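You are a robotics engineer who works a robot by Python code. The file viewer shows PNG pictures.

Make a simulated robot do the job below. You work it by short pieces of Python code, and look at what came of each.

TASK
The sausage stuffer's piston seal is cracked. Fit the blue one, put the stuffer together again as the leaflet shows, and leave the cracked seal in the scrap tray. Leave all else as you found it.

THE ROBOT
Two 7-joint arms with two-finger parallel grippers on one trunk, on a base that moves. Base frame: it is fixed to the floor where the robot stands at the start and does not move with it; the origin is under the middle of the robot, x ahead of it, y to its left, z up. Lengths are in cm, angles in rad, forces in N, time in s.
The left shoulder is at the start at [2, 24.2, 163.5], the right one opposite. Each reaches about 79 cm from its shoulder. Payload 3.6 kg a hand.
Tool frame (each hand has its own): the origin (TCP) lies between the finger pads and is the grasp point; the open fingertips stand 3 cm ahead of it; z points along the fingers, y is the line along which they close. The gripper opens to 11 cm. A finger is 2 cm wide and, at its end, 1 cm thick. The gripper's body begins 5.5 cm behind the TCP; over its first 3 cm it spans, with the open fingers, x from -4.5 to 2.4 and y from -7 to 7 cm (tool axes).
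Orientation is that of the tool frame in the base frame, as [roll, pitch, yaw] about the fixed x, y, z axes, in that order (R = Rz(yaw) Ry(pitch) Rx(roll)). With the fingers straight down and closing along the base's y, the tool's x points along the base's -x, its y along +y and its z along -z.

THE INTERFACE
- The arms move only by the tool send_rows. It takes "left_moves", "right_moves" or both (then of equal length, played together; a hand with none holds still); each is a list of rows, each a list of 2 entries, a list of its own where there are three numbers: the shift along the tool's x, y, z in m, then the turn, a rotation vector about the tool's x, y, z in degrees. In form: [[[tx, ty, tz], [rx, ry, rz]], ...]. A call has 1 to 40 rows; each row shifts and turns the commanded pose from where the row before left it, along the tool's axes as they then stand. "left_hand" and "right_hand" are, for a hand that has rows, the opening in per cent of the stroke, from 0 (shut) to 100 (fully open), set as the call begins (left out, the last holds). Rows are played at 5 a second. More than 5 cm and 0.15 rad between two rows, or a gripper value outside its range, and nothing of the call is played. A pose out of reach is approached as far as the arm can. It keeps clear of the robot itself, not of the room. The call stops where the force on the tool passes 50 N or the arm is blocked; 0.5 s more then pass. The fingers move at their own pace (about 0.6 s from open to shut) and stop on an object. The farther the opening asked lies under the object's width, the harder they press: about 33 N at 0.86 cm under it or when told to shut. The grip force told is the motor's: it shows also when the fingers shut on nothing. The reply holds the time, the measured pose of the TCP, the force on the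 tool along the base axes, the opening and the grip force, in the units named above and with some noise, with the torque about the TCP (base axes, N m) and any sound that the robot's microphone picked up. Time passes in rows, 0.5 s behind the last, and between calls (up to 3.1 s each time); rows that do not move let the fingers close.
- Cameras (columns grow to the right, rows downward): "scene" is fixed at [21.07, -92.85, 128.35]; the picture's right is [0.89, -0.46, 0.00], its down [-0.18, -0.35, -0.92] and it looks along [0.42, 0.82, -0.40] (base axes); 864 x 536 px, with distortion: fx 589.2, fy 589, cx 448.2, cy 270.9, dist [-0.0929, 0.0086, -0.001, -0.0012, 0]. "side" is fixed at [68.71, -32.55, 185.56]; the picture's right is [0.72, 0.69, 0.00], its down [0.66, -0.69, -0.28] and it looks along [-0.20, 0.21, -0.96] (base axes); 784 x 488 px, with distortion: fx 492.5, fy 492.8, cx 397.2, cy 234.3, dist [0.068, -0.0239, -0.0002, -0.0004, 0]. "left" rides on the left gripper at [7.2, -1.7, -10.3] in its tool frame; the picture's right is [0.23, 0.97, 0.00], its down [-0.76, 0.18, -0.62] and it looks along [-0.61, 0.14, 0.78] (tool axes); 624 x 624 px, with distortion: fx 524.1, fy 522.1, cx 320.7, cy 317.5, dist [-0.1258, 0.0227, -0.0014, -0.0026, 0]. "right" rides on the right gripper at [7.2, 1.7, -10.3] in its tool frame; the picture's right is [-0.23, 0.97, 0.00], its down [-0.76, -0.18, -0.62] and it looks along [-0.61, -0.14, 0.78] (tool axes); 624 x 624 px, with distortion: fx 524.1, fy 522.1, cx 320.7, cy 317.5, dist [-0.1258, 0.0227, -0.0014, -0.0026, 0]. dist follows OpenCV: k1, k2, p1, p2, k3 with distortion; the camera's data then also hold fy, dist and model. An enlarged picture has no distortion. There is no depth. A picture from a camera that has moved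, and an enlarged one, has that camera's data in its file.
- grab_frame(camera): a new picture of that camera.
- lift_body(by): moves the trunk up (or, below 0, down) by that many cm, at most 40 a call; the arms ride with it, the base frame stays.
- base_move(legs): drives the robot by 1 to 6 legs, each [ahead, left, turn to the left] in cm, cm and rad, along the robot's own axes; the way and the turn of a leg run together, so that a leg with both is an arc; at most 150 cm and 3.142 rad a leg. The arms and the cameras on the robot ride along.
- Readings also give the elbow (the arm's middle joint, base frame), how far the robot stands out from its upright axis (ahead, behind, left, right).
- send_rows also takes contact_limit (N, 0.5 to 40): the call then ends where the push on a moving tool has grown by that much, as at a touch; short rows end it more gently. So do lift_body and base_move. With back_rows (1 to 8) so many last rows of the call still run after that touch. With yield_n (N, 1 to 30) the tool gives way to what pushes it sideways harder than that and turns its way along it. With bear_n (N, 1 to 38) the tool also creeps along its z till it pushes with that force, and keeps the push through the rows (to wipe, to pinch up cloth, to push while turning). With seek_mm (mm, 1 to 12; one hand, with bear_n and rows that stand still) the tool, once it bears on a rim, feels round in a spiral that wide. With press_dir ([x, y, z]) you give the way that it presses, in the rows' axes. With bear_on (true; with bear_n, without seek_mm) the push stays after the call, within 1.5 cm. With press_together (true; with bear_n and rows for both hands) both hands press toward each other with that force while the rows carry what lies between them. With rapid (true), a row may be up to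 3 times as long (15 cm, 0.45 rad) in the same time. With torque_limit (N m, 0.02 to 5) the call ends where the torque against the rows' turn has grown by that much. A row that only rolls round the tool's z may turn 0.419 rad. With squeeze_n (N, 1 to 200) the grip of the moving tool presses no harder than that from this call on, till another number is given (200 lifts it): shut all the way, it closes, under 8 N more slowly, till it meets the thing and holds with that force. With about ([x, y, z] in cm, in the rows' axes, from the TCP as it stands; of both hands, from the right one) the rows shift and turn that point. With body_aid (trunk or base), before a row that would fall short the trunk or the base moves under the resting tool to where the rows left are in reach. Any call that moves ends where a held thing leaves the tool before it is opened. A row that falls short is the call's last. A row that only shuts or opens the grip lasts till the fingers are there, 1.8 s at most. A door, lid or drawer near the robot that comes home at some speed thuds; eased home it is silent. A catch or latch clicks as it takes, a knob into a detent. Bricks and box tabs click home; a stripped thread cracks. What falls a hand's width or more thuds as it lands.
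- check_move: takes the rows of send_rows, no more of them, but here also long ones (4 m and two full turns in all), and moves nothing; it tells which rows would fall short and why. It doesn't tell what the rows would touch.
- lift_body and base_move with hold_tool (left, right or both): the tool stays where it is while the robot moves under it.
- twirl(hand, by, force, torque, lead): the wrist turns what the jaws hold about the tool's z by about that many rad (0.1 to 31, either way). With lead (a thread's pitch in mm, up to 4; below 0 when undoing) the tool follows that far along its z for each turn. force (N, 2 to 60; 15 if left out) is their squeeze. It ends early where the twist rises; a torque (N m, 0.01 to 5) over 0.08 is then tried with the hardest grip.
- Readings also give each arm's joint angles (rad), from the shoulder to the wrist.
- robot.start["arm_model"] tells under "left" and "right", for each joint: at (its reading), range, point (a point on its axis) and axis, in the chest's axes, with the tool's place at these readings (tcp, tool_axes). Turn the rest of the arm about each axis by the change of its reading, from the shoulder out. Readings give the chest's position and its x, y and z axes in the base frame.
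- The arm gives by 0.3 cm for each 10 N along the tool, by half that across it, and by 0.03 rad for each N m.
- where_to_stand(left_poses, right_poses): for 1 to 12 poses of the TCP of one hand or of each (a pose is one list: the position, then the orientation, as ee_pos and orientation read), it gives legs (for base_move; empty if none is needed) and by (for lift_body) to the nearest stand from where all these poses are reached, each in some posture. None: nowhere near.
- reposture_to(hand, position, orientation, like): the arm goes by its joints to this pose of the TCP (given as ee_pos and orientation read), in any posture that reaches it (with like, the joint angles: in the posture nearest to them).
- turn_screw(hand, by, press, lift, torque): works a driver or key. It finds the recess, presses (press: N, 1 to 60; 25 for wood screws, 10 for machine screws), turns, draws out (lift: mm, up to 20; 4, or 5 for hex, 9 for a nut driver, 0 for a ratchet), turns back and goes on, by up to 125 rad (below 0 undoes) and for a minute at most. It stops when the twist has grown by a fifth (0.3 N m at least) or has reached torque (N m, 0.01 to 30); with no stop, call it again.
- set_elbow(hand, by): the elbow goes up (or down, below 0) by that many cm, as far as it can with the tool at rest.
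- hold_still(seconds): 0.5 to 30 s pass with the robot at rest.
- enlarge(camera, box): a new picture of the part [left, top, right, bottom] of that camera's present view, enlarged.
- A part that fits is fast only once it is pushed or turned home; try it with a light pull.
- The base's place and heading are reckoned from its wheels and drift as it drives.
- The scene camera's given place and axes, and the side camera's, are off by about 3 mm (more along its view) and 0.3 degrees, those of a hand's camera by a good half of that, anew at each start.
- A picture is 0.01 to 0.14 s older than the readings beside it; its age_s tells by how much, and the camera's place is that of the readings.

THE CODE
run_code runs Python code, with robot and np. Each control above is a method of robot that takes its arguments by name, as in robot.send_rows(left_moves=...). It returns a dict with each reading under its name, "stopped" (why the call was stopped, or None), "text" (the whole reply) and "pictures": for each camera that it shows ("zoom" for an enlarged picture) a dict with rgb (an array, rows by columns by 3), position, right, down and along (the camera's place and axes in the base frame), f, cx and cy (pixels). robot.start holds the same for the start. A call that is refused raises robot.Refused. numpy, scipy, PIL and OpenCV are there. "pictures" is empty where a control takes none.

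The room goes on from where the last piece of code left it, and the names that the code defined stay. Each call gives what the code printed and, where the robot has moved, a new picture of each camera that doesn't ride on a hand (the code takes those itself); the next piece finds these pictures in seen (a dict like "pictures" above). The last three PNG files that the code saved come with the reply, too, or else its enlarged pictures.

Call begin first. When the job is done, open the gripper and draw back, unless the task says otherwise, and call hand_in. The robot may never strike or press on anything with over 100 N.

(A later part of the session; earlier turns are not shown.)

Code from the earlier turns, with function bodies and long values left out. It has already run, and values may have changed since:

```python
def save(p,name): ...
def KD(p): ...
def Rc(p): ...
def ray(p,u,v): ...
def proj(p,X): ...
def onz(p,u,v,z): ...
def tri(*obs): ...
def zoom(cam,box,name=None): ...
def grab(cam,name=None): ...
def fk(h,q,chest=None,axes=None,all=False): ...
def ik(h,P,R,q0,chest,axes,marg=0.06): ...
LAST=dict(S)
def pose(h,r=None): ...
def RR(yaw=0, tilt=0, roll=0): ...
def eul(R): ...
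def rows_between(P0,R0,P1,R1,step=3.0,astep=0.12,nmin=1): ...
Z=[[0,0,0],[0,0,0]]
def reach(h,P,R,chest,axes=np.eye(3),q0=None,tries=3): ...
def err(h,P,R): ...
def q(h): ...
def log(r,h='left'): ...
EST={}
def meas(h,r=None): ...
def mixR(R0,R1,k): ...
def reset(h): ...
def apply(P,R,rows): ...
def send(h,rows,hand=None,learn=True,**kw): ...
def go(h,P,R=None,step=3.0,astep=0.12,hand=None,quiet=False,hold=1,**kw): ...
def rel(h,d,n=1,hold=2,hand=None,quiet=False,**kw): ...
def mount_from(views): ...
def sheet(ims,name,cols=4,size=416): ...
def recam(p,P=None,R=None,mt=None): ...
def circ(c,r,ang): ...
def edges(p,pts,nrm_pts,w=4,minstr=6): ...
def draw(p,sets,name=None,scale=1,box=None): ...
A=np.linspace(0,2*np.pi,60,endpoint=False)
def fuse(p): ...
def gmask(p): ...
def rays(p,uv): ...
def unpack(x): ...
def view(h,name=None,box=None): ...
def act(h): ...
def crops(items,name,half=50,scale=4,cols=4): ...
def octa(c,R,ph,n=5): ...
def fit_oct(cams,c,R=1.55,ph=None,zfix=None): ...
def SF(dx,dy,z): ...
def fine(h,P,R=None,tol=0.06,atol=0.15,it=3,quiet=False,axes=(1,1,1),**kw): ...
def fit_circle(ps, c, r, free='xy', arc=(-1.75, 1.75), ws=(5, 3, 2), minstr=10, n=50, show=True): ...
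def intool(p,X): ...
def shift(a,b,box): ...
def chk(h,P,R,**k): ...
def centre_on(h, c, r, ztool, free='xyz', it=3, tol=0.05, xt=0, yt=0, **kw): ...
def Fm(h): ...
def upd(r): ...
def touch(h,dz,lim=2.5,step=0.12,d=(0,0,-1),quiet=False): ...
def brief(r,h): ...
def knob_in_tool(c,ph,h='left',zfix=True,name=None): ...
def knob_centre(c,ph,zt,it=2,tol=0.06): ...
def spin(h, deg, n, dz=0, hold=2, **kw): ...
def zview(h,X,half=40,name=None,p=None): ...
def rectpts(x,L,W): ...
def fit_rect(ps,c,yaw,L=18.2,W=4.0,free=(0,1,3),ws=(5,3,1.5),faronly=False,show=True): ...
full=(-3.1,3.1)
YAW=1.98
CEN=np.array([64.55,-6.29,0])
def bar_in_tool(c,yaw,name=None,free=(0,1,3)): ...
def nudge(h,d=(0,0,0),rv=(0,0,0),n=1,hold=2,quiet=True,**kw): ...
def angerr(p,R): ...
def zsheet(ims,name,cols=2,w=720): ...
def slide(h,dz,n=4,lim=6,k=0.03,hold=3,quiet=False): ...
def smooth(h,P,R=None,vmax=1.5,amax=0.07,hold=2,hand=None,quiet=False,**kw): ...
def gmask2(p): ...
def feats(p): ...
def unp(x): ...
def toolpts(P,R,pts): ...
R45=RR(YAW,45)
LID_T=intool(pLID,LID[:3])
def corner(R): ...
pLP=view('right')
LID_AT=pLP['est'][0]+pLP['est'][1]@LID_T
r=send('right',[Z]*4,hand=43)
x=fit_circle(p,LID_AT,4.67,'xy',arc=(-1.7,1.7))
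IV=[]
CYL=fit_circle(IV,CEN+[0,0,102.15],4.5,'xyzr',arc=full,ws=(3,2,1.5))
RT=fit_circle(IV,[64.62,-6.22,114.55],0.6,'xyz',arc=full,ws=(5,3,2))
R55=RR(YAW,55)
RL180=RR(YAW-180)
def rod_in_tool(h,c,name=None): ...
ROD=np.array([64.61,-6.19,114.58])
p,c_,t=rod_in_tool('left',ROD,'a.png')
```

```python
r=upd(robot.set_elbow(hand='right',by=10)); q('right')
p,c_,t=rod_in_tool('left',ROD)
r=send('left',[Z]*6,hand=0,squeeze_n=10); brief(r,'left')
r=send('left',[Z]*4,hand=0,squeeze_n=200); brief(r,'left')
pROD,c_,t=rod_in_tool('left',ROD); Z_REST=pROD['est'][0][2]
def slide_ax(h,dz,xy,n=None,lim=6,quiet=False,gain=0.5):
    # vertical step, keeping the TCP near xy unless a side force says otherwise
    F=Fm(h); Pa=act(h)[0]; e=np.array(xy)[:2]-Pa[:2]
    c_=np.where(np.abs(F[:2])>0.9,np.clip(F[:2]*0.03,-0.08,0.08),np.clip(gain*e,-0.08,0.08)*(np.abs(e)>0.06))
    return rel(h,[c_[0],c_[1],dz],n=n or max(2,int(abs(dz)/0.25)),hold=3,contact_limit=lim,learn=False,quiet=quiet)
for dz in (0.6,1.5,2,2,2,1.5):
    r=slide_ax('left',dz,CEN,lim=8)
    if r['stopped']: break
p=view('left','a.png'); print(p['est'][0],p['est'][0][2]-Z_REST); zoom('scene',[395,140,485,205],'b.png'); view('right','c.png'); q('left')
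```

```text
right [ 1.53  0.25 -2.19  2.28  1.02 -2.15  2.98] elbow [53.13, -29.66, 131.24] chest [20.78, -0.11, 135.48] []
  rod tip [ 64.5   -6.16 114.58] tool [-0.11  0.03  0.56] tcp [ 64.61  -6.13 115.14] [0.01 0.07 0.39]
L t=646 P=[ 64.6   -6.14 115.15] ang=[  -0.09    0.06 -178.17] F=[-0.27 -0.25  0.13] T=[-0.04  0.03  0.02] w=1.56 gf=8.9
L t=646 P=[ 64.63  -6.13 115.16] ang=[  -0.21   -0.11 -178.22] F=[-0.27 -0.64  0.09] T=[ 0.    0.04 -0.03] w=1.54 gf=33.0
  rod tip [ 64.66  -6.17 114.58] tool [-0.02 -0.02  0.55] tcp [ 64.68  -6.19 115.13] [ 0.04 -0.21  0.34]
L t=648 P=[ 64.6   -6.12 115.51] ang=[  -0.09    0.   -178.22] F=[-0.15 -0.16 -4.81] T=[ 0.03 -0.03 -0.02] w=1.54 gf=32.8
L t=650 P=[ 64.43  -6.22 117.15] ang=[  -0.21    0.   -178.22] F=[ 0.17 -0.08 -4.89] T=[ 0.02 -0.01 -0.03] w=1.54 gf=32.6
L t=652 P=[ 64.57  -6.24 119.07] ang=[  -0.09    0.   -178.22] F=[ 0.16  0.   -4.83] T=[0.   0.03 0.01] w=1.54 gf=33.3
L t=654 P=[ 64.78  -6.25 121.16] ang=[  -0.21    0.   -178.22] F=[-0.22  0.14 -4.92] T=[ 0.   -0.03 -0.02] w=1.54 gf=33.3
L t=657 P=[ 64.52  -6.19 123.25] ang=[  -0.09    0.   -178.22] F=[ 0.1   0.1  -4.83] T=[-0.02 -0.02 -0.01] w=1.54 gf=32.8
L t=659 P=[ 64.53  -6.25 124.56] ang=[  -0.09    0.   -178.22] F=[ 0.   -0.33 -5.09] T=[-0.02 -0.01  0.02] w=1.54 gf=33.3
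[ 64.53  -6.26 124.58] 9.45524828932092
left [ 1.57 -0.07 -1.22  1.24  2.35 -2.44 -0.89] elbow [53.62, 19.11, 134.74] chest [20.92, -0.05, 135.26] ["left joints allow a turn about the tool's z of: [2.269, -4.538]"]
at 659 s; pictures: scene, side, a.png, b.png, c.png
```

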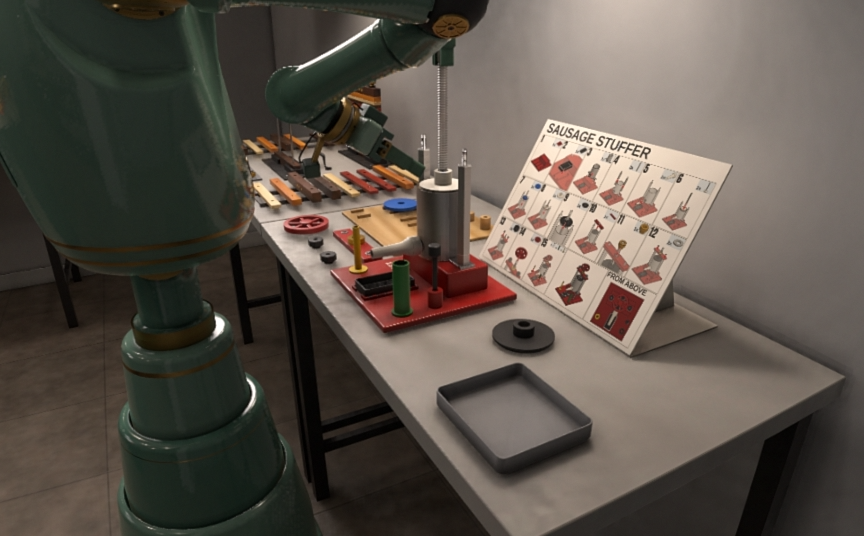

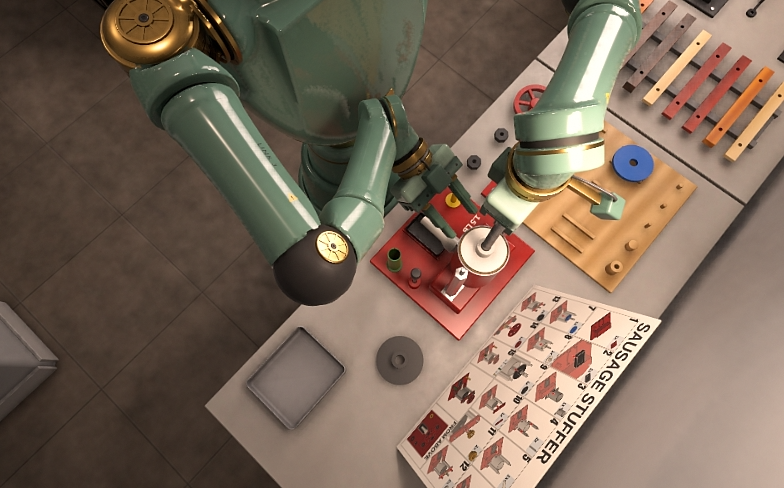

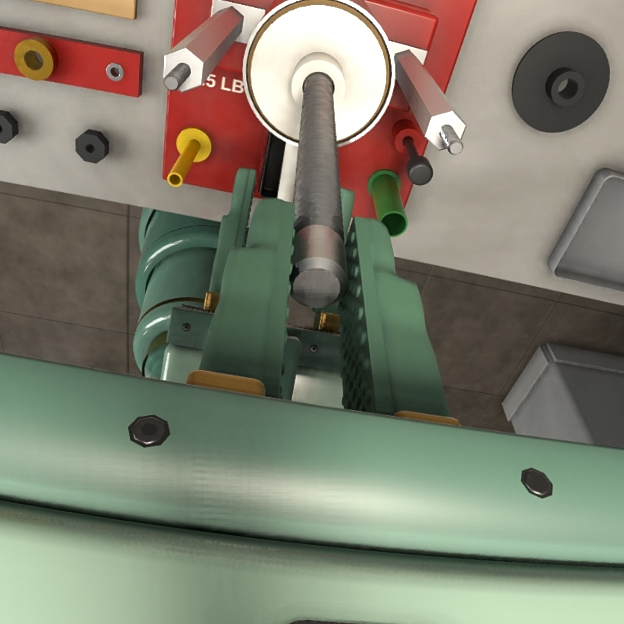

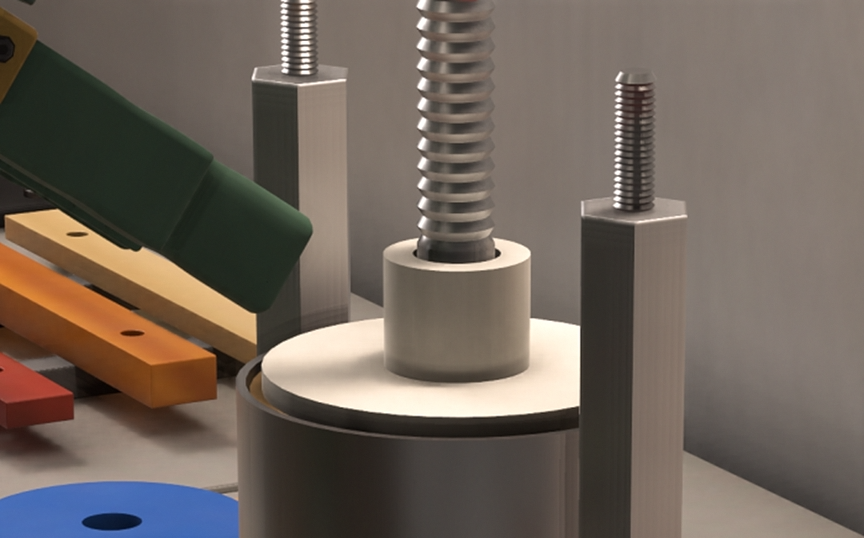

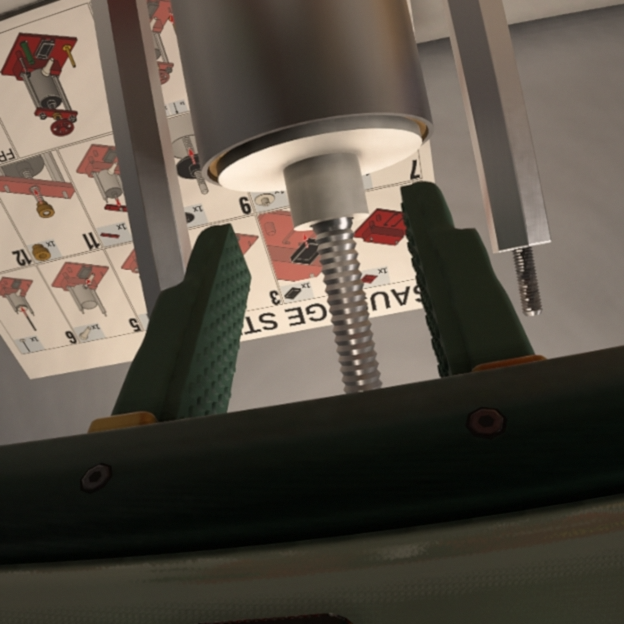

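```python
pl=view('left'); pr=view('right')
COV=fit_circle([pl,pr],CEN+[0,0,102.55],4.0,'xyzr',arc=(-2.2,2.2),ws=(3,2,1.5))
HUBT=fit_circle([pr],COV[:3]+[0,0,2.4],1.5,'z',arc=full,ws=(3,2))
CYL=fit_circle([pl],CYL[:3],4.5,'xy',arc=(-2.5,2.5),ws=(2,1.5))
fwd=np.array([np.cos(np.radians(YAW)),np.sin(np.radians(YAW)),0])
TC=COV[:3]+[0,0,0.45]+0.15*fwd-corner(R55); print(TC)
go('right',TC-3.0*fwd+[0,0,0.8],R55,step=1.0,contact_limit=4)
pr=view('right'); print(pr['est'][0],angerr(pr,R55))
nudge('right',TC-pr['est'][0],angerr(pr,R55),n=6,contact_limit=4,quiet=False)
pr=view('right'); print(pr['est'][0]-TC,angerr(pr,R55))
draw(pr,[circ(COV[:3],COV[3],A),circ(HUBT[:3],1.5,A[::2])],'a.png',1.5); zoom('scene',[395,140,485,205],'b.png'); q('right')
```

```text
circle [ 64.5   -6.24 102.57   3.98] inl 48 / 50
circle [ 64.5   -6.24 104.96   1.5 ] inl 5 / 11
circle [ 64.53  -6.26 102.37   4.5 ] inl 36 / 42
[ 62.75  -6.3  105.66]
R t=661 P=[ 60.03  -6.29 106.39] ang=[  0.03 -54.89   2.1 ] F=[ 0.3  0.6 -0.3] T=[0.01 0.05 0.01] w=4.68 gf=0.1
[ 60.04  -6.39 106.51] [ 0.02 -0.11 -0.2 ]
R t=663 P=[ 62.55  -6.35 105.54] ang=[ -0.15 -55.06   2.21] F=[ 0.18 -0.23  0.23] T=[-0.03 -0.01  0.01] w=4.68 gf=0.2
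[-0.17 -0.13 -0.04] [ 0.08  0.02 -0.15]
right [ 1.4   0.37 -2.04  2.09  0.79 -1.89  2.6 ] elbow [51.86, -33.29, 127.93] chest [20.83, -0.11, 135.5] ["right joints allow a turn about the tool's z of: [2.094, -6.109]"]
at 663 s; pictures: scene, side, a.png, b.png
```

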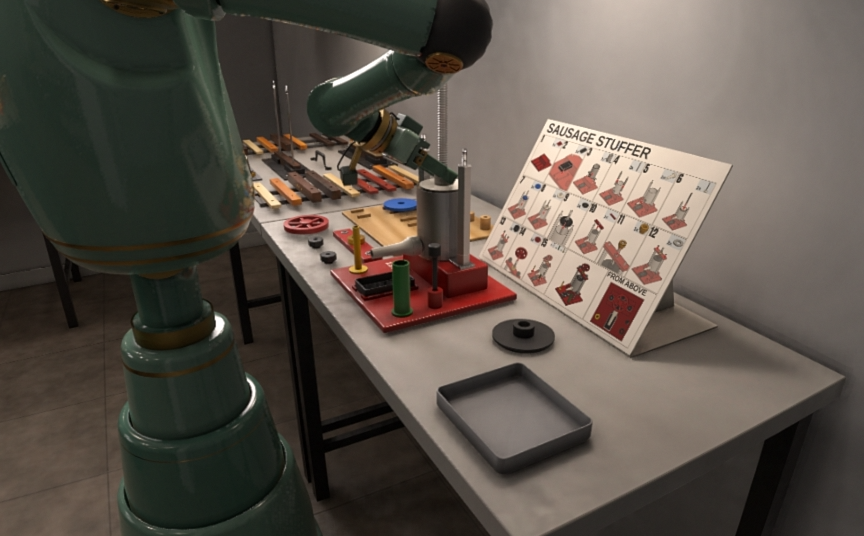

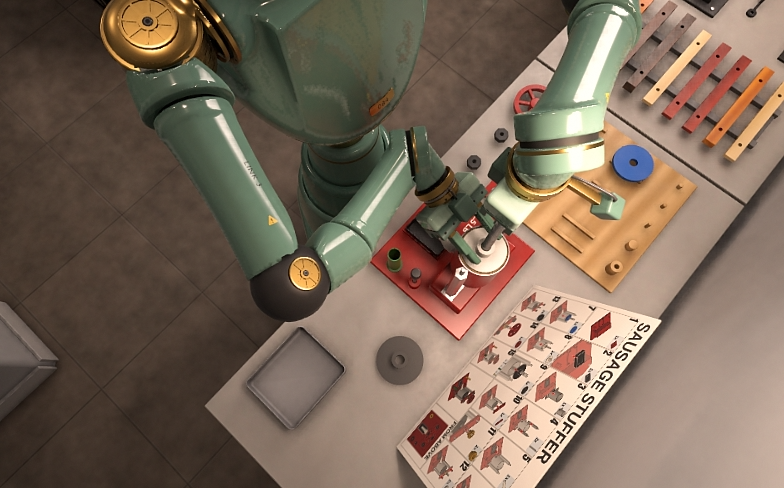

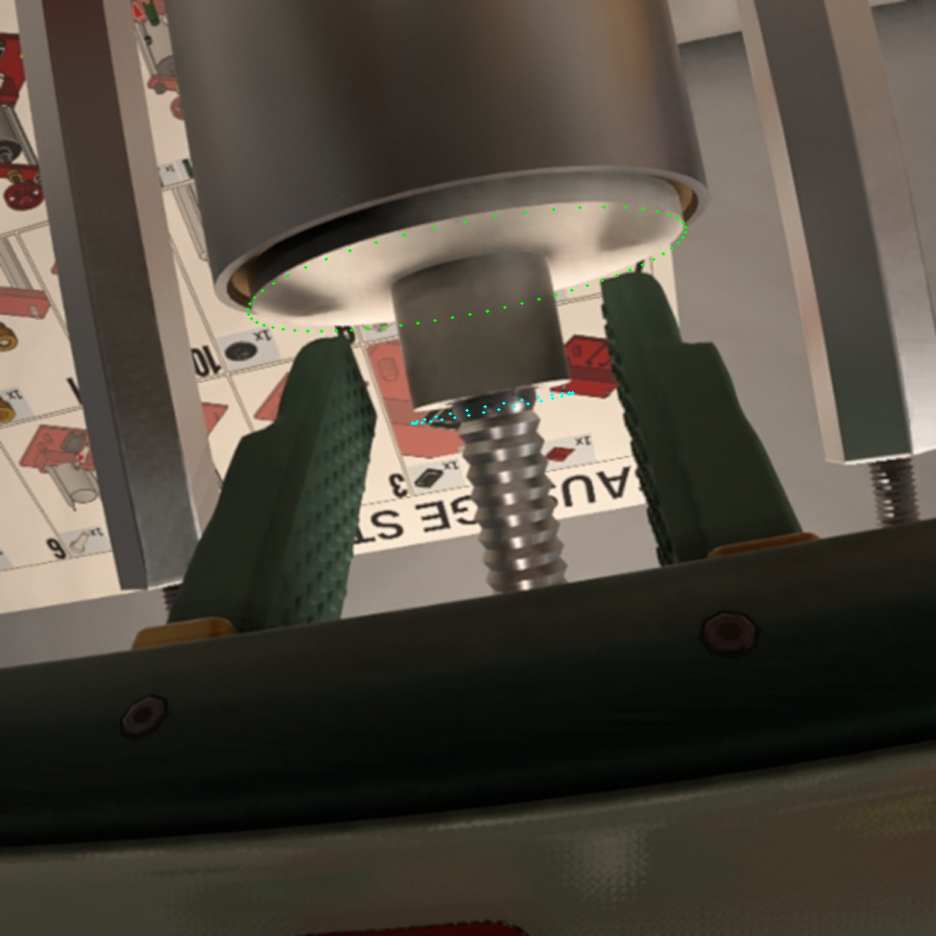

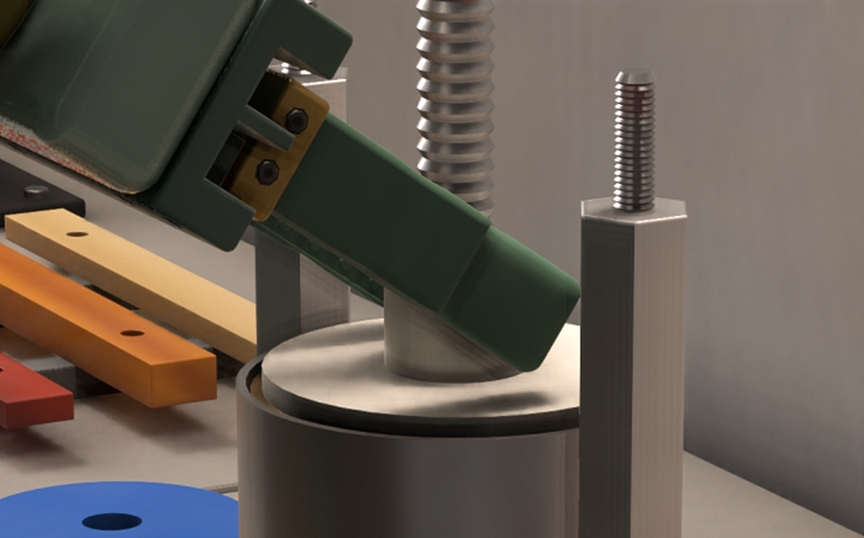

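```python
nudge('right',[0.12,0.10,0],contact_limit=4)
r=send('right',[Z]*6,hand=0,squeeze_n=10); brief(r,'right'); brief(r,'left')
r=send('right',[Z]*4,hand=0,squeeze_n=200); brief(r,'right'); brief(r,'left')
pCOV=view('right'); pl=view('left'); x=fit_circle([pl],COV[:3],4.0,'xy',arc=(-3.1,3.1),ws=(3,2,1.5)); COV_T=intool(pCOV,x[:3]); print(pCOV['est'][0],angerr(pCOV,R55),COV_T)
ims=[zoom('scene',[395,140,485,205])]
for dz in (0.25,0.25,0.5):
    r=slide('right',dz,lim=9); brief(r,'left'); ims.append(zoom('scene',[395,140,485,205]))
    if r['stopped'] or abs(Fm('right')[2])>12: break
zsheet(ims,'a.png'); view('right','b.png');
```

```text
R t=666 P=[ 62.84  -6.31 105.6 ] ang=[ -0.38 -55.     1.92] F=[ 0.03  0.13 -0.07] T=[-0.03  0.02  0.02] w=2.95 gf=9.0
L t=666 P=[ 64.54  -6.25 124.56] ang=[  -0.09    0.   -178.22] F=[ 0.02  0.   -4.69] T=[ 0.   -0.02 -0.01] w=1.54 gf=33.1
R t=667 P=[ 62.81  -6.31 105.6 ] ang=[ -0.49 -54.83   2.04] F=[ 0.06  0.07 -0.11] T=[0.05 0.01 0.01] w=2.87 gf=31.5
L t=667 P=[ 64.54  -6.25 124.56] ang=[  -0.09    0.   -178.22] F=[ 0.07 -0.03 -4.44] T=[-0.01 -0.03 -0.01] w=1.54 gf=33.2
circle [ 64.55  -6.23 102.57   4.  ] inl 35 / 38
[ 62.81  -6.33 105.66] [ 0.24 -0.13  0.3 ] [1.53 0.06 3.21]
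R t=668 P=[ 62.69  -6.23 105.82] ang=[ -0.38 -54.89   1.98] F=[-0.27  0.2  -0.45] T=[-0.04  0.    0.03] w=2.87 gf=31.6
L t=668 P=[ 64.54  -6.25 124.56] ang=[  -0.09    0.   -178.22] F=[ 0.52  0.18 -4.27] T=[-0.02 -0.03  0.01] w=1.54 gf=32.7
R t=670 P=[ 62.63  -6.25 106.07] ang=[ -0.38 -54.89   1.98] F=[ 0.05 -0.01 -0.75] T=[0.01 0.03 0.01] w=2.87 gf=31.2
L t=670 P=[ 64.54  -6.26 124.56] ang=[  -0.09    0.   -178.22] F=[ 0.03 -0.04 -4.24] T=[0.   0.01 0.02] w=1.54 gf=33.2
R t=672 P=[ 62.55  -6.28 106.74] ang=[ -0.44 -54.83   2.04] F=[ 0.33  0.36 -0.77] T=[-0.02  0.   -0.03] w=2.87 gf=31.6
L t=672 P=[ 64.53  -6.25 124.56] ang=[  -0.09   -0.23 -178.22] F=[-0.15  0.1  -4.16] T=[-0.03  0.06  0.02] w=1.54 gf=32.9
at 672 s; pictures: scene, side, a.png, b.png
```

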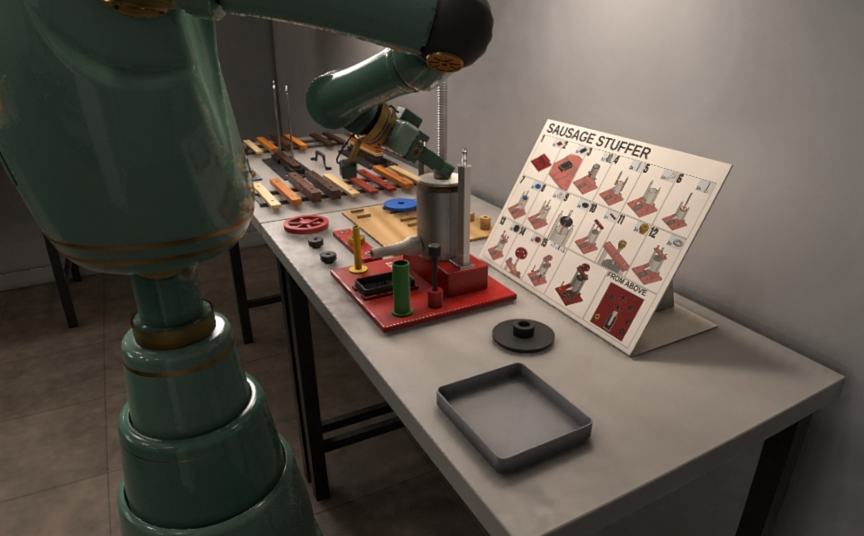

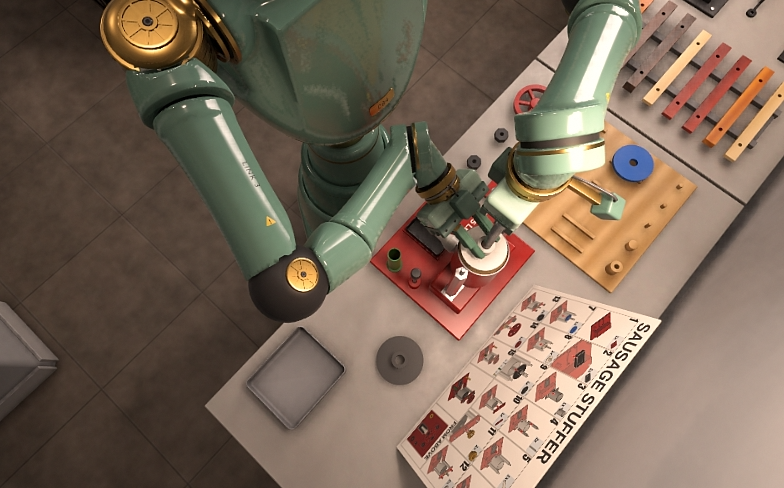

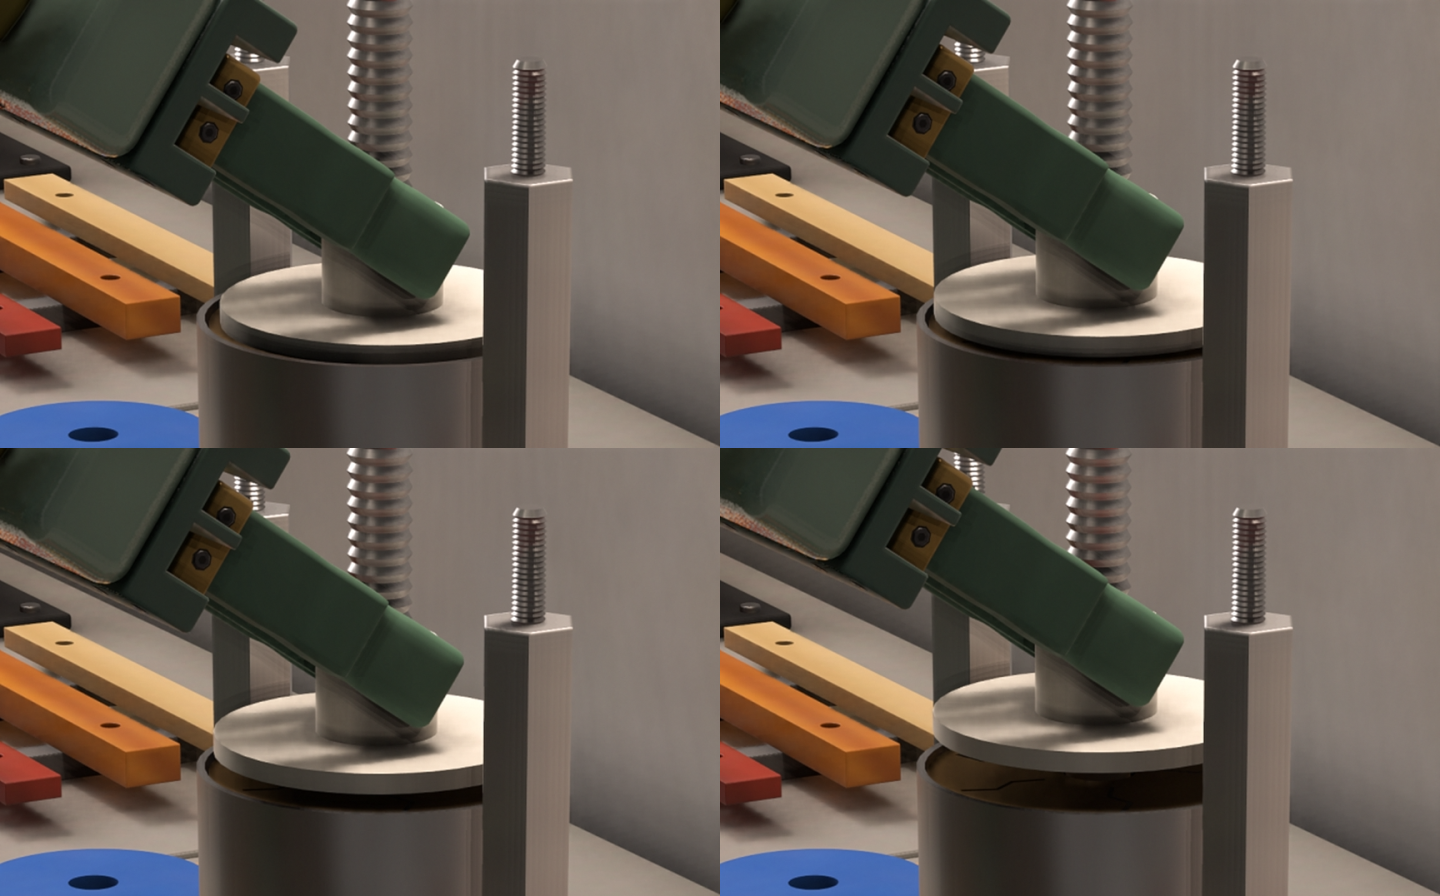

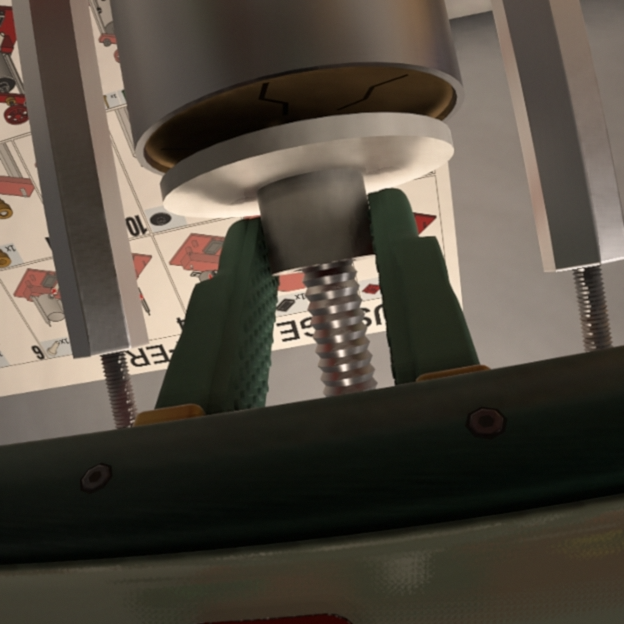

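```python
def lower_rod(h,xy,z_rest,other=None):
    while True:
        z=act(h)[0][2]; rem=z-(z_rest+0.5)
        if rem<0.15: break
        r=slide_ax(h,-min(2.0,rem),xy,lim=3)
        if r['stopped']:
            if other: brief(r,other)
            return False
    for k in range(8):
        r=rel(h,[0,0,-0.15],n=2,hold=3,contact_limit=7,learn=False)
        if Fm(h)[2]>-0.8 or r['stopped']: break
    if other: brief(r,other)
    return True
ok=lower_rod('left',CEN,Z_REST,'right'); print(ok,act('left')[0])
zoom('scene',[385,85,505,205],'b.png');
```

```text
L t=674 P=[ 64.65  -6.28 122.74] ang=[  -0.09   -0.11 -178.22] F=[-0.51  0.13 -3.94] T=[-0.03  0.03 -0.02] w=1.54 gf=33.0
L t=677 P=[ 64.45  -6.23 120.6 ] ang=[  -0.09   -0.11 -178.22] F=[ 0.15 -0.23 -4.13] T=[-0.05  0.    0.01] w=1.54 gf=33.0
L t=679 P=[ 64.79  -6.3  118.59] ang=[  -0.09   -0.34 -178.22] F=[-1.59  0.3  -3.99] T=[-0.01  0.16  0.03] w=1.54 gf=33.4
L t=681 P=[ 64.47  -6.33 116.84] ang=[  -0.21   -0.06 -178.22] F=[-0.32 -0.33 -4.52] T=[-0.02  0.09 -0.01] w=1.54 gf=33.2
L t=683 P=[ 64.56  -6.12 115.49] ang=[  -0.21   -0.06 -178.22] F=[-0.46 -0.04 -4.09] T=[-0.05  0.06 -0.02] w=1.54 gf=33.0
L t=684 P=[ 64.56  -6.12 115.49] ang=[  -0.21   -0.06 -178.22] F=[-0.87 -0.34 -4.7 ] T=[-0.06  0.03 -0.01] w=1.54 gf=33.0
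L t=685 P=[ 64.49  -6.29 115.39] ang=[  -0.21   -0.06 -178.22] F=[-0.68 -0.41 -4.19] T=[-0.04  0.09  0.04] w=1.54 gf=32.6
L t=687 P=[ 64.58  -6.27 115.17] ang=[  -0.21   -0.17 -178.22] F=[-0.85 -0.34 -4.48] T=[-0.05  0.09 -0.02] w=1.54 gf=33.1
L t=688 P=[ 64.54  -6.26 115.12] ang=[  -0.15   -0.06 -178.22] F=[-1.   -0.59 -3.57] T=[-0.11  0.04  0.01] w=1.54 gf=32.7
L t=689 P=[ 64.46  -6.21 115.11] ang=[  -0.21    0.   -178.22] F=[-1.31 -0.16  1.22] T=[-0.05  0.04  0.  ] w=1.54 gf=32.9
R t=689 P=[ 62.52  -6.26 106.76] ang=[ -0.32 -54.95   2.1 ] F=[0.69 0.49 0.05] T=[ 0.02  0.   -0.02] w=2.87 gf=31.9
True [ 64.46  -6.25 115.16]
at 689 s; pictures: scene, side, b.png
```

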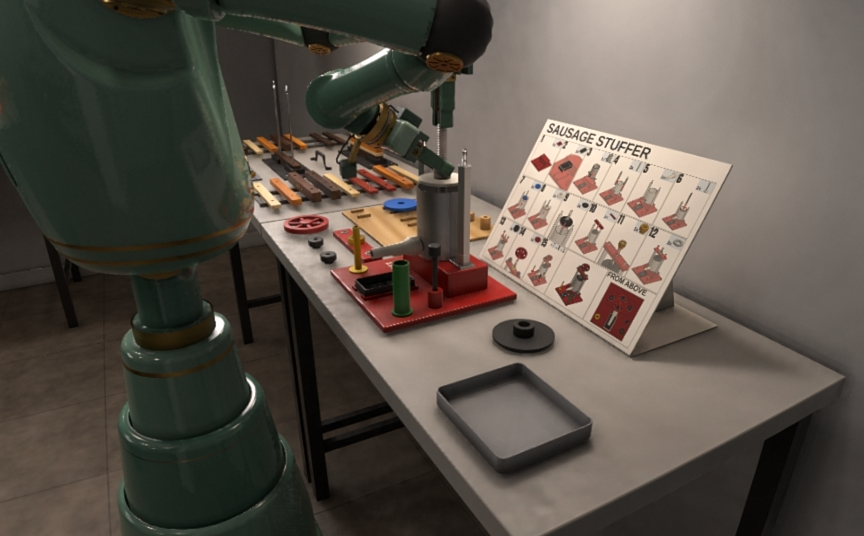

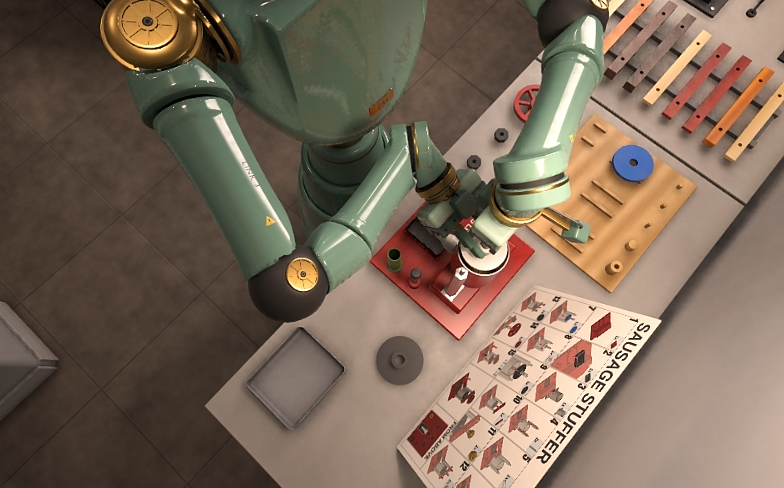

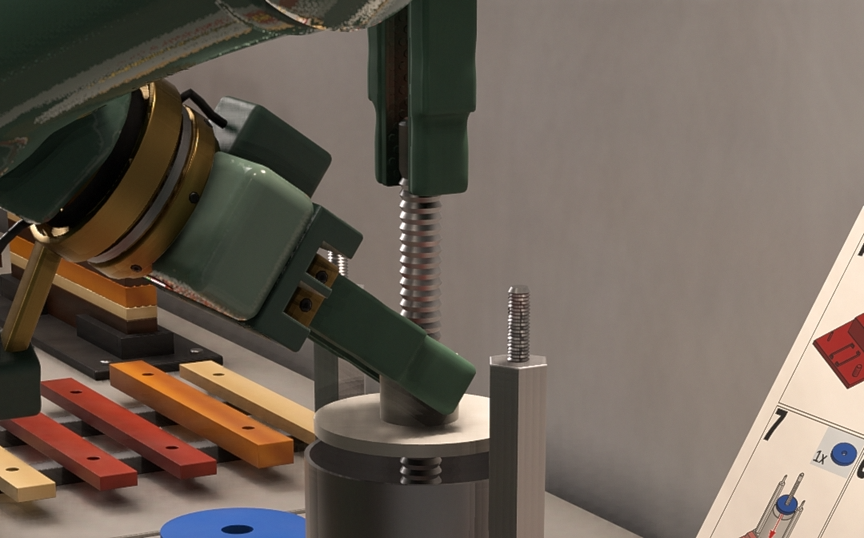

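```python
r=send('left',[Z]*4,hand=28); brief(r,'left')
rel('left',[0,0,5.5],n=4)
go('left',[64,18,122],RL180,step=3); q('left'); brief(LAST,'right')
COVXY=pCOV['est'][0][:2]+(CEN[:2]-np.array([64.55,-6.23]))
COVLOG=[];ims=[]
for dz in (2,2,2,2,2,2,1.3):
    r=slide_ax('right',dz,COVXY,lim=4); p=view('right'); COVLOG.append(p)
    ims.append(zoom('scene',[385,85,505,205]))
    if r['stopped']: break
zsheet([ims[-2],ims[-1]],'a.png'); save(p,'b.png'); q('right'); print(p['est'][0])
```

```text
L t=691 P=[ 64.5   -6.18 115.08] ang=[  -0.21   -0.17 -178.22] F=[-0.37  0.   -0.43] T=[0.02 0.   0.03] w=3.06 gf=0.1
L t=692 P=[ 64.71  -6.32 120.31] ang=[  -0.21   -0.17 -178.22] F=[0.17 0.29 0.37] T=[ 0.02  0.   -0.02] w=3.06 gf=0.1
L t=694 P=[ 63.93  17.92 121.97] ang=[   0.15   -0.06 -178.22] F=[0.  0.4 0.2] T=[0.   0.01 0.01] w=3.06 gf=0.0
left [ 1.45  0.67 -1.18  1.8   2.44 -2.41 -1.09] elbow [49.24, 41.33, 132.44] chest [20.9, -0.04, 135.47] ["left joints allow a turn about the tool's z of: [2.269, -4.887]"]
R t=694 P=[ 62.53  -6.29 106.75] ang=[ -0.26 -54.89   2.04] F=[ 0.5  0.1 -0.6] T=[0.05 0.   0.03] w=2.87 gf=31.5
R t=697 P=[ 62.77  -6.28 108.52] ang=[ -0.38 -54.89   1.92] F=[-0.33 -0.14 -0.34] T=[-0.01  0.02  0.03] w=2.87 gf=31.5
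R t=699 P=[ 62.76  -6.34 110.64] ang=[ -0.32 -54.89   1.92] F=[-0.65  0.24 -0.58] T=[ 0.04  0.01 -0.02] w=2.87 gf=31.9
R t=702 P=[ 62.66  -6.26 112.68] ang=[ -0.32 -54.89   1.92] F=[-0.54  0.43 -0.26] T=[-0.01  0.02  0.05] w=2.87 gf=31.4
R t=704 P=[ 62.71  -6.16 114.72] ang=[ -0.44 -55.     2.04] F=[-0.77 -0.16 -0.48] T=[0.02 0.   0.01] w=2.87 gf=31.1
R t=706 P=[ 62.9   -6.3  116.65] ang=[ -0.38 -54.83   1.98] F=[-1.09  0.53 -0.66] T=[0.05 0.04 0.04] w=2.87 gf=31.0
R t=709 P=[ 62.72  -6.33 118.71] ang=[ -0.44 -54.95   2.04] F=[-0.01  0.07 -0.49] T=[0.01 0.   0.  ] w=2.87 gf=31.4
R t=711 P=[ 62.74  -6.5  120.01] ang=[ -0.44 -54.95   2.04] F=[ 0.11 -0.4  -0.55] T=[-0.01  0.01  0.01] w=2.87 gf=31.4
right [ 1.64  0.44 -1.77  2.28  1.24 -2.07  2.54] elbow [52.28, -35.18, 136.05] chest [20.8, -0.12, 135.78] ["right joints allow a turn about the tool's z of: [1.745, -6.109]"]
[ 62.7   -6.52 120.07]
at 711 s; pictures: scene, side, a.png, b.png
```

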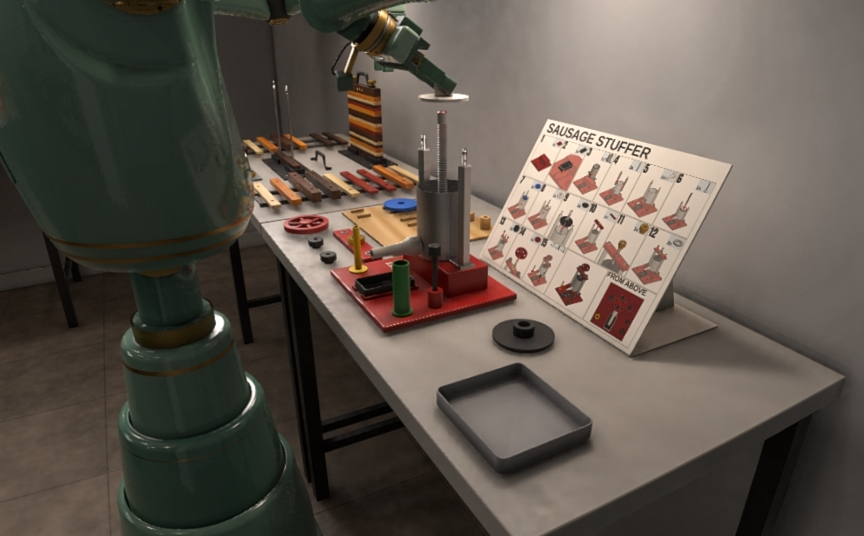

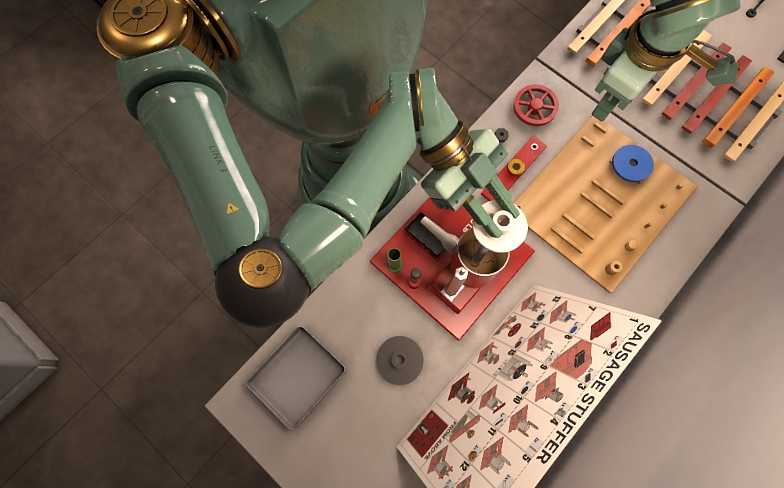

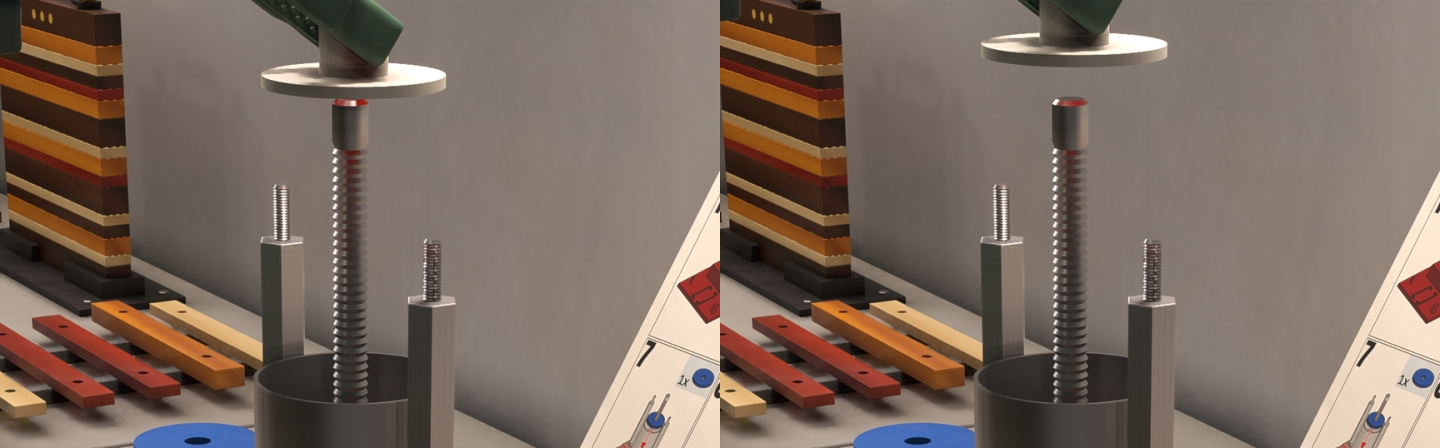

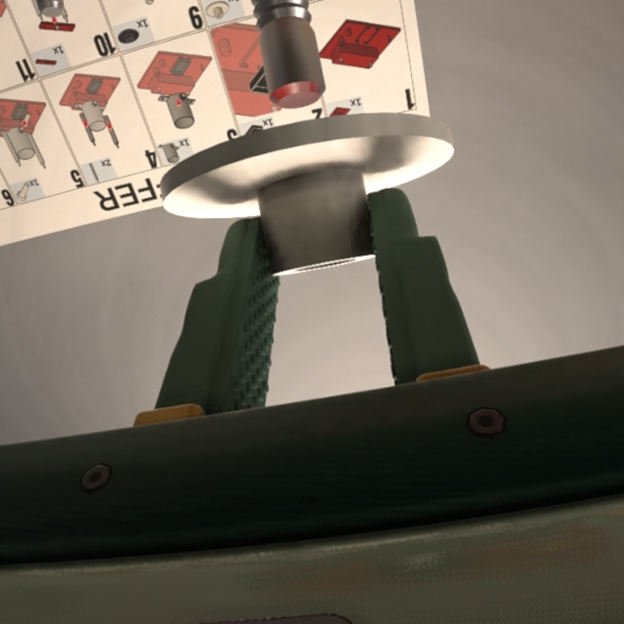

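```python
go('right',[66,-29.5,120],R55,step=2.5,quiet=True)
go('right',[62,-29.5,103],R55,step=2.5,quiet=True); q('right')
go('right',[53.4,-29.5,92],R55,step=2.0); q('right')
rel('right',[0,0,-3.3],n=4,contact_limit=3)
touch('right',1.8)
if Fm('right')[2]<-0.3: rel('right',[0,0,-0.06],learn=False)
pCP=view('right'); COV_AT=pCP['est'][0]+pCP['est'][1]@COV_T; print(pCP['est'][0],COV_AT)
r=send('right',[Z]*4,hand=43); brief(r,'right')
rel('right',-3*R55[:,2]+[0,0,1.5],n=4)
p=view('right'); x=fit_circle(p,COV_AT,4.0,'xy',arc=(-1.7,1.7)); draw(p,[circ(x[:3],4.0,A)],'a.png',1.2)
go('right',[60,-30,103],R55,step=3); q('right')
```

```text
right [ 1.16  1.19 -1.91  2.19  0.12 -1.14  2.08] elbow [34.61, -52.06, 128.95] chest [20.77, -0.0, 135.91] ["right joints allow a turn about the tool's z of: [1.047, -5.411]"]
R t=717 P=[ 53.42 -29.77  92.26] ang=[ -0.26 -55.     2.38] F=[-0.4 -0.7 -0.3] T=[-0.01  0.01 -0.02] w=2.87 gf=31.5
right [ 0.84  1.09 -2.01  2.03 -0.28 -1.27  2.44] elbow [33.51, -50.85, 123.31] chest [20.73, -0.03, 135.92] ["right joints allow a turn about the tool's z of: [3.316, -5.76]"]
R t=719 P=[ 53.28 -29.75  88.9 ] ang=[ -0.26 -55.     2.38] F=[-0.14  0.6  -0.53] T=[-0.01 -0.01 -0.01] w=2.87 gf=31.3
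R t=722 P=[ 53.39 -29.71  87.45] ang=[ -0.21 -55.12   2.38] F=[-0.6 -0.2  1.7] T=[ 0.02 -0.05  0.  ] w=2.87 gf=31.3 STOP stopped in row 13 (right hand): the force on the tool changed by as much as
touch R t=723 P=[ 53.33 -29.67  87.61] ang=[ -0.21 -55.12   2.38] F=[0.1  0.2  1.42] T=[ 0.03 -0.04  0.02] w=2.87 gf=31.3
[ 53.3  -29.75  87.64] [ 55.05 -29.64  84.55]
R t=724 P=[ 53.36 -29.67  87.57] ang=[ -0.21 -55.     2.21] F=[-0.25  0.29  0.43] T=[ 0.04 -0.02  0.01] w=4.73 gf=0.1
R t=725 P=[ 50.95 -29.8   90.89] ang=[ -0.21 -55.     2.21] F=[0.07 0.11 0.17] T=[ 0.01 -0.03 -0.02] w=4.73 gf=0.0
circle [ 55.   -29.61  84.55   4.  ] inl 17 / 31
R t=727 P=[ 60.06 -30.24 103.19] ang=[ -0.09 -54.95   1.81] F=[1.1 0.3 0.5] T=[ 0.01  0.02 -0.02] w=4.73 gf=0.1
right [ 1.08  1.24 -1.85  2.24  0.09 -1.16  2.08] elbow [33.38, -53.12, 128.51] chest [20.75, -0.12, 135.91] ["right joints allow a turn about the tool's z of: [1.047, -5.411]"]
at 727 s; pictures: scene, side, a.png
```

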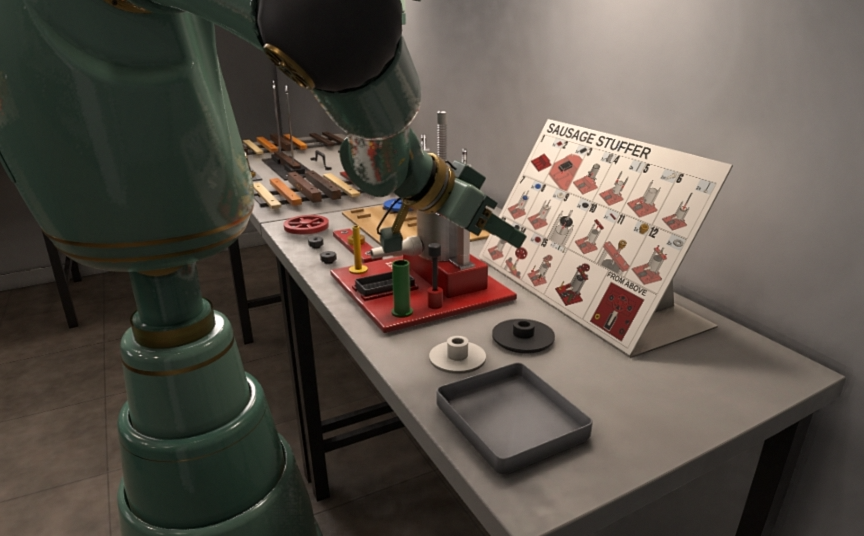

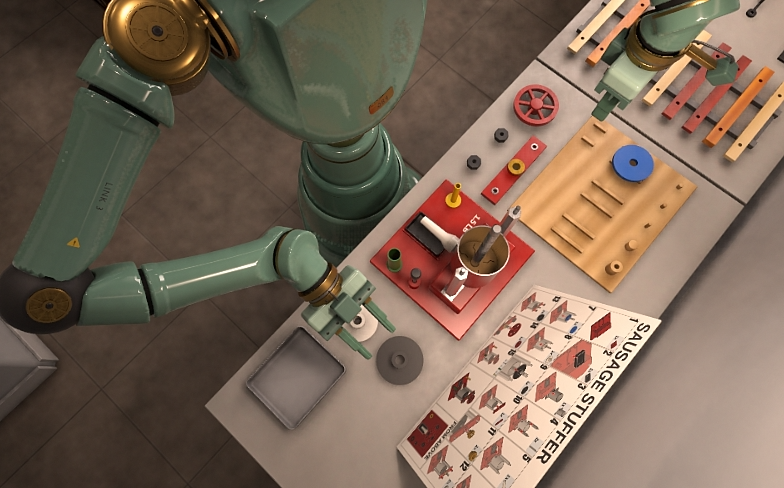

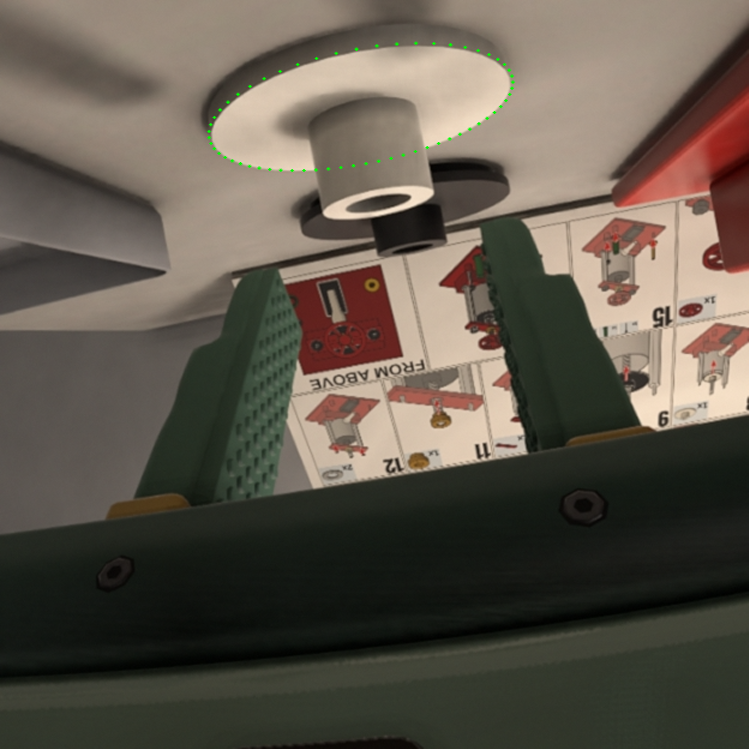

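```python
go('right',[57,-24,108],R55,step=3,quiet=True)
go('right',[56.5,-6.55,107.5],R55,step=3,hand=83); q('right')
def grip_rod(h,R,c):
    go(h,[c[0],c[1],120.5],R,step=3,hand=28,quiet=True)
    go(h,[c[0],c[1],118.5],R,quiet=True)
    p,c_,t=rod_in_tool(h,c)
    nudge(h,[c_[0]-p['est'][0][0],c_[1]-p['est'][0][1],115.1-p['est'][0][2]],angerr(p,R),n=6,contact_limit=4)
    for k in range(2):
        p,c2,t=rod_in_tool(h,c_)
        if np.linalg.norm(t[:2])<0.12: break
        nudge(h,p['est'][1]@[t[0],t[1],0]*0.8,contact_limit=4)
    r=send(h,[Z]*6,hand=0,squeeze_n=10)
    r=send(h,[Z]*4,hand=0,squeeze_n=200); brief(r,h)
    p,c2,t=rod_in_tool(h,c_); return p,t
pROD,tR=grip_rod('left',RL180,np.array([64.5,-6.25,114.58])); Z_REST=pROD['est'][0][2]
save(pROD,'a.png')
```

```text
R t=730 P=[ 56.37  -6.6  107.54] ang=[ -0.03 -55.     1.98] F=[-0.9 -0.3 -0.2] T=[ 0.02 -0.05  0.01] w=9.1 gf=0.1
right [ 0.91  0.47 -1.63  2.28  0.67 -2.23  2.37] elbow [44.61, -36.05, 116.98] chest [20.92, -0.04, 135.98] ["right joints allow a turn about the tool's z of: [1.92, -6.283]"]
  rod tip [ 64.44  -6.22 114.58] tool [ 0.13 -0.13  3.93] tcp [ 64.31  -6.35 118.51] [ 0.04 -0.11  0.18]
  rod tip [ 64.44  -6.27 114.58] tool [-0.11  0.15  0.54] tcp [ 64.55  -6.12 115.12] [ 0.12 -0.23  0.43]
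  rod tip [ 64.43  -6.26 114.58] tool [0.01 0.02 0.52] tcp [ 64.42  -6.24 115.1 ] [ 0.15 -0.19  0.4 ]
L t=739 P=[ 64.48  -6.25 115.1 ] ang=[   0.03   -0.17 -178.22] F=[-0.58 -0.4   1.57] T=[0.01 0.01 0.01] w=1.54 gf=32.0
  rod tip [ 64.52  -6.18 114.58] tool [ 0.02 -0.04  0.53] tcp [ 64.5   -6.22 115.11] [ 0.08 -0.32  0.43]
at 739 s; pictures: scene, side, a.png
```

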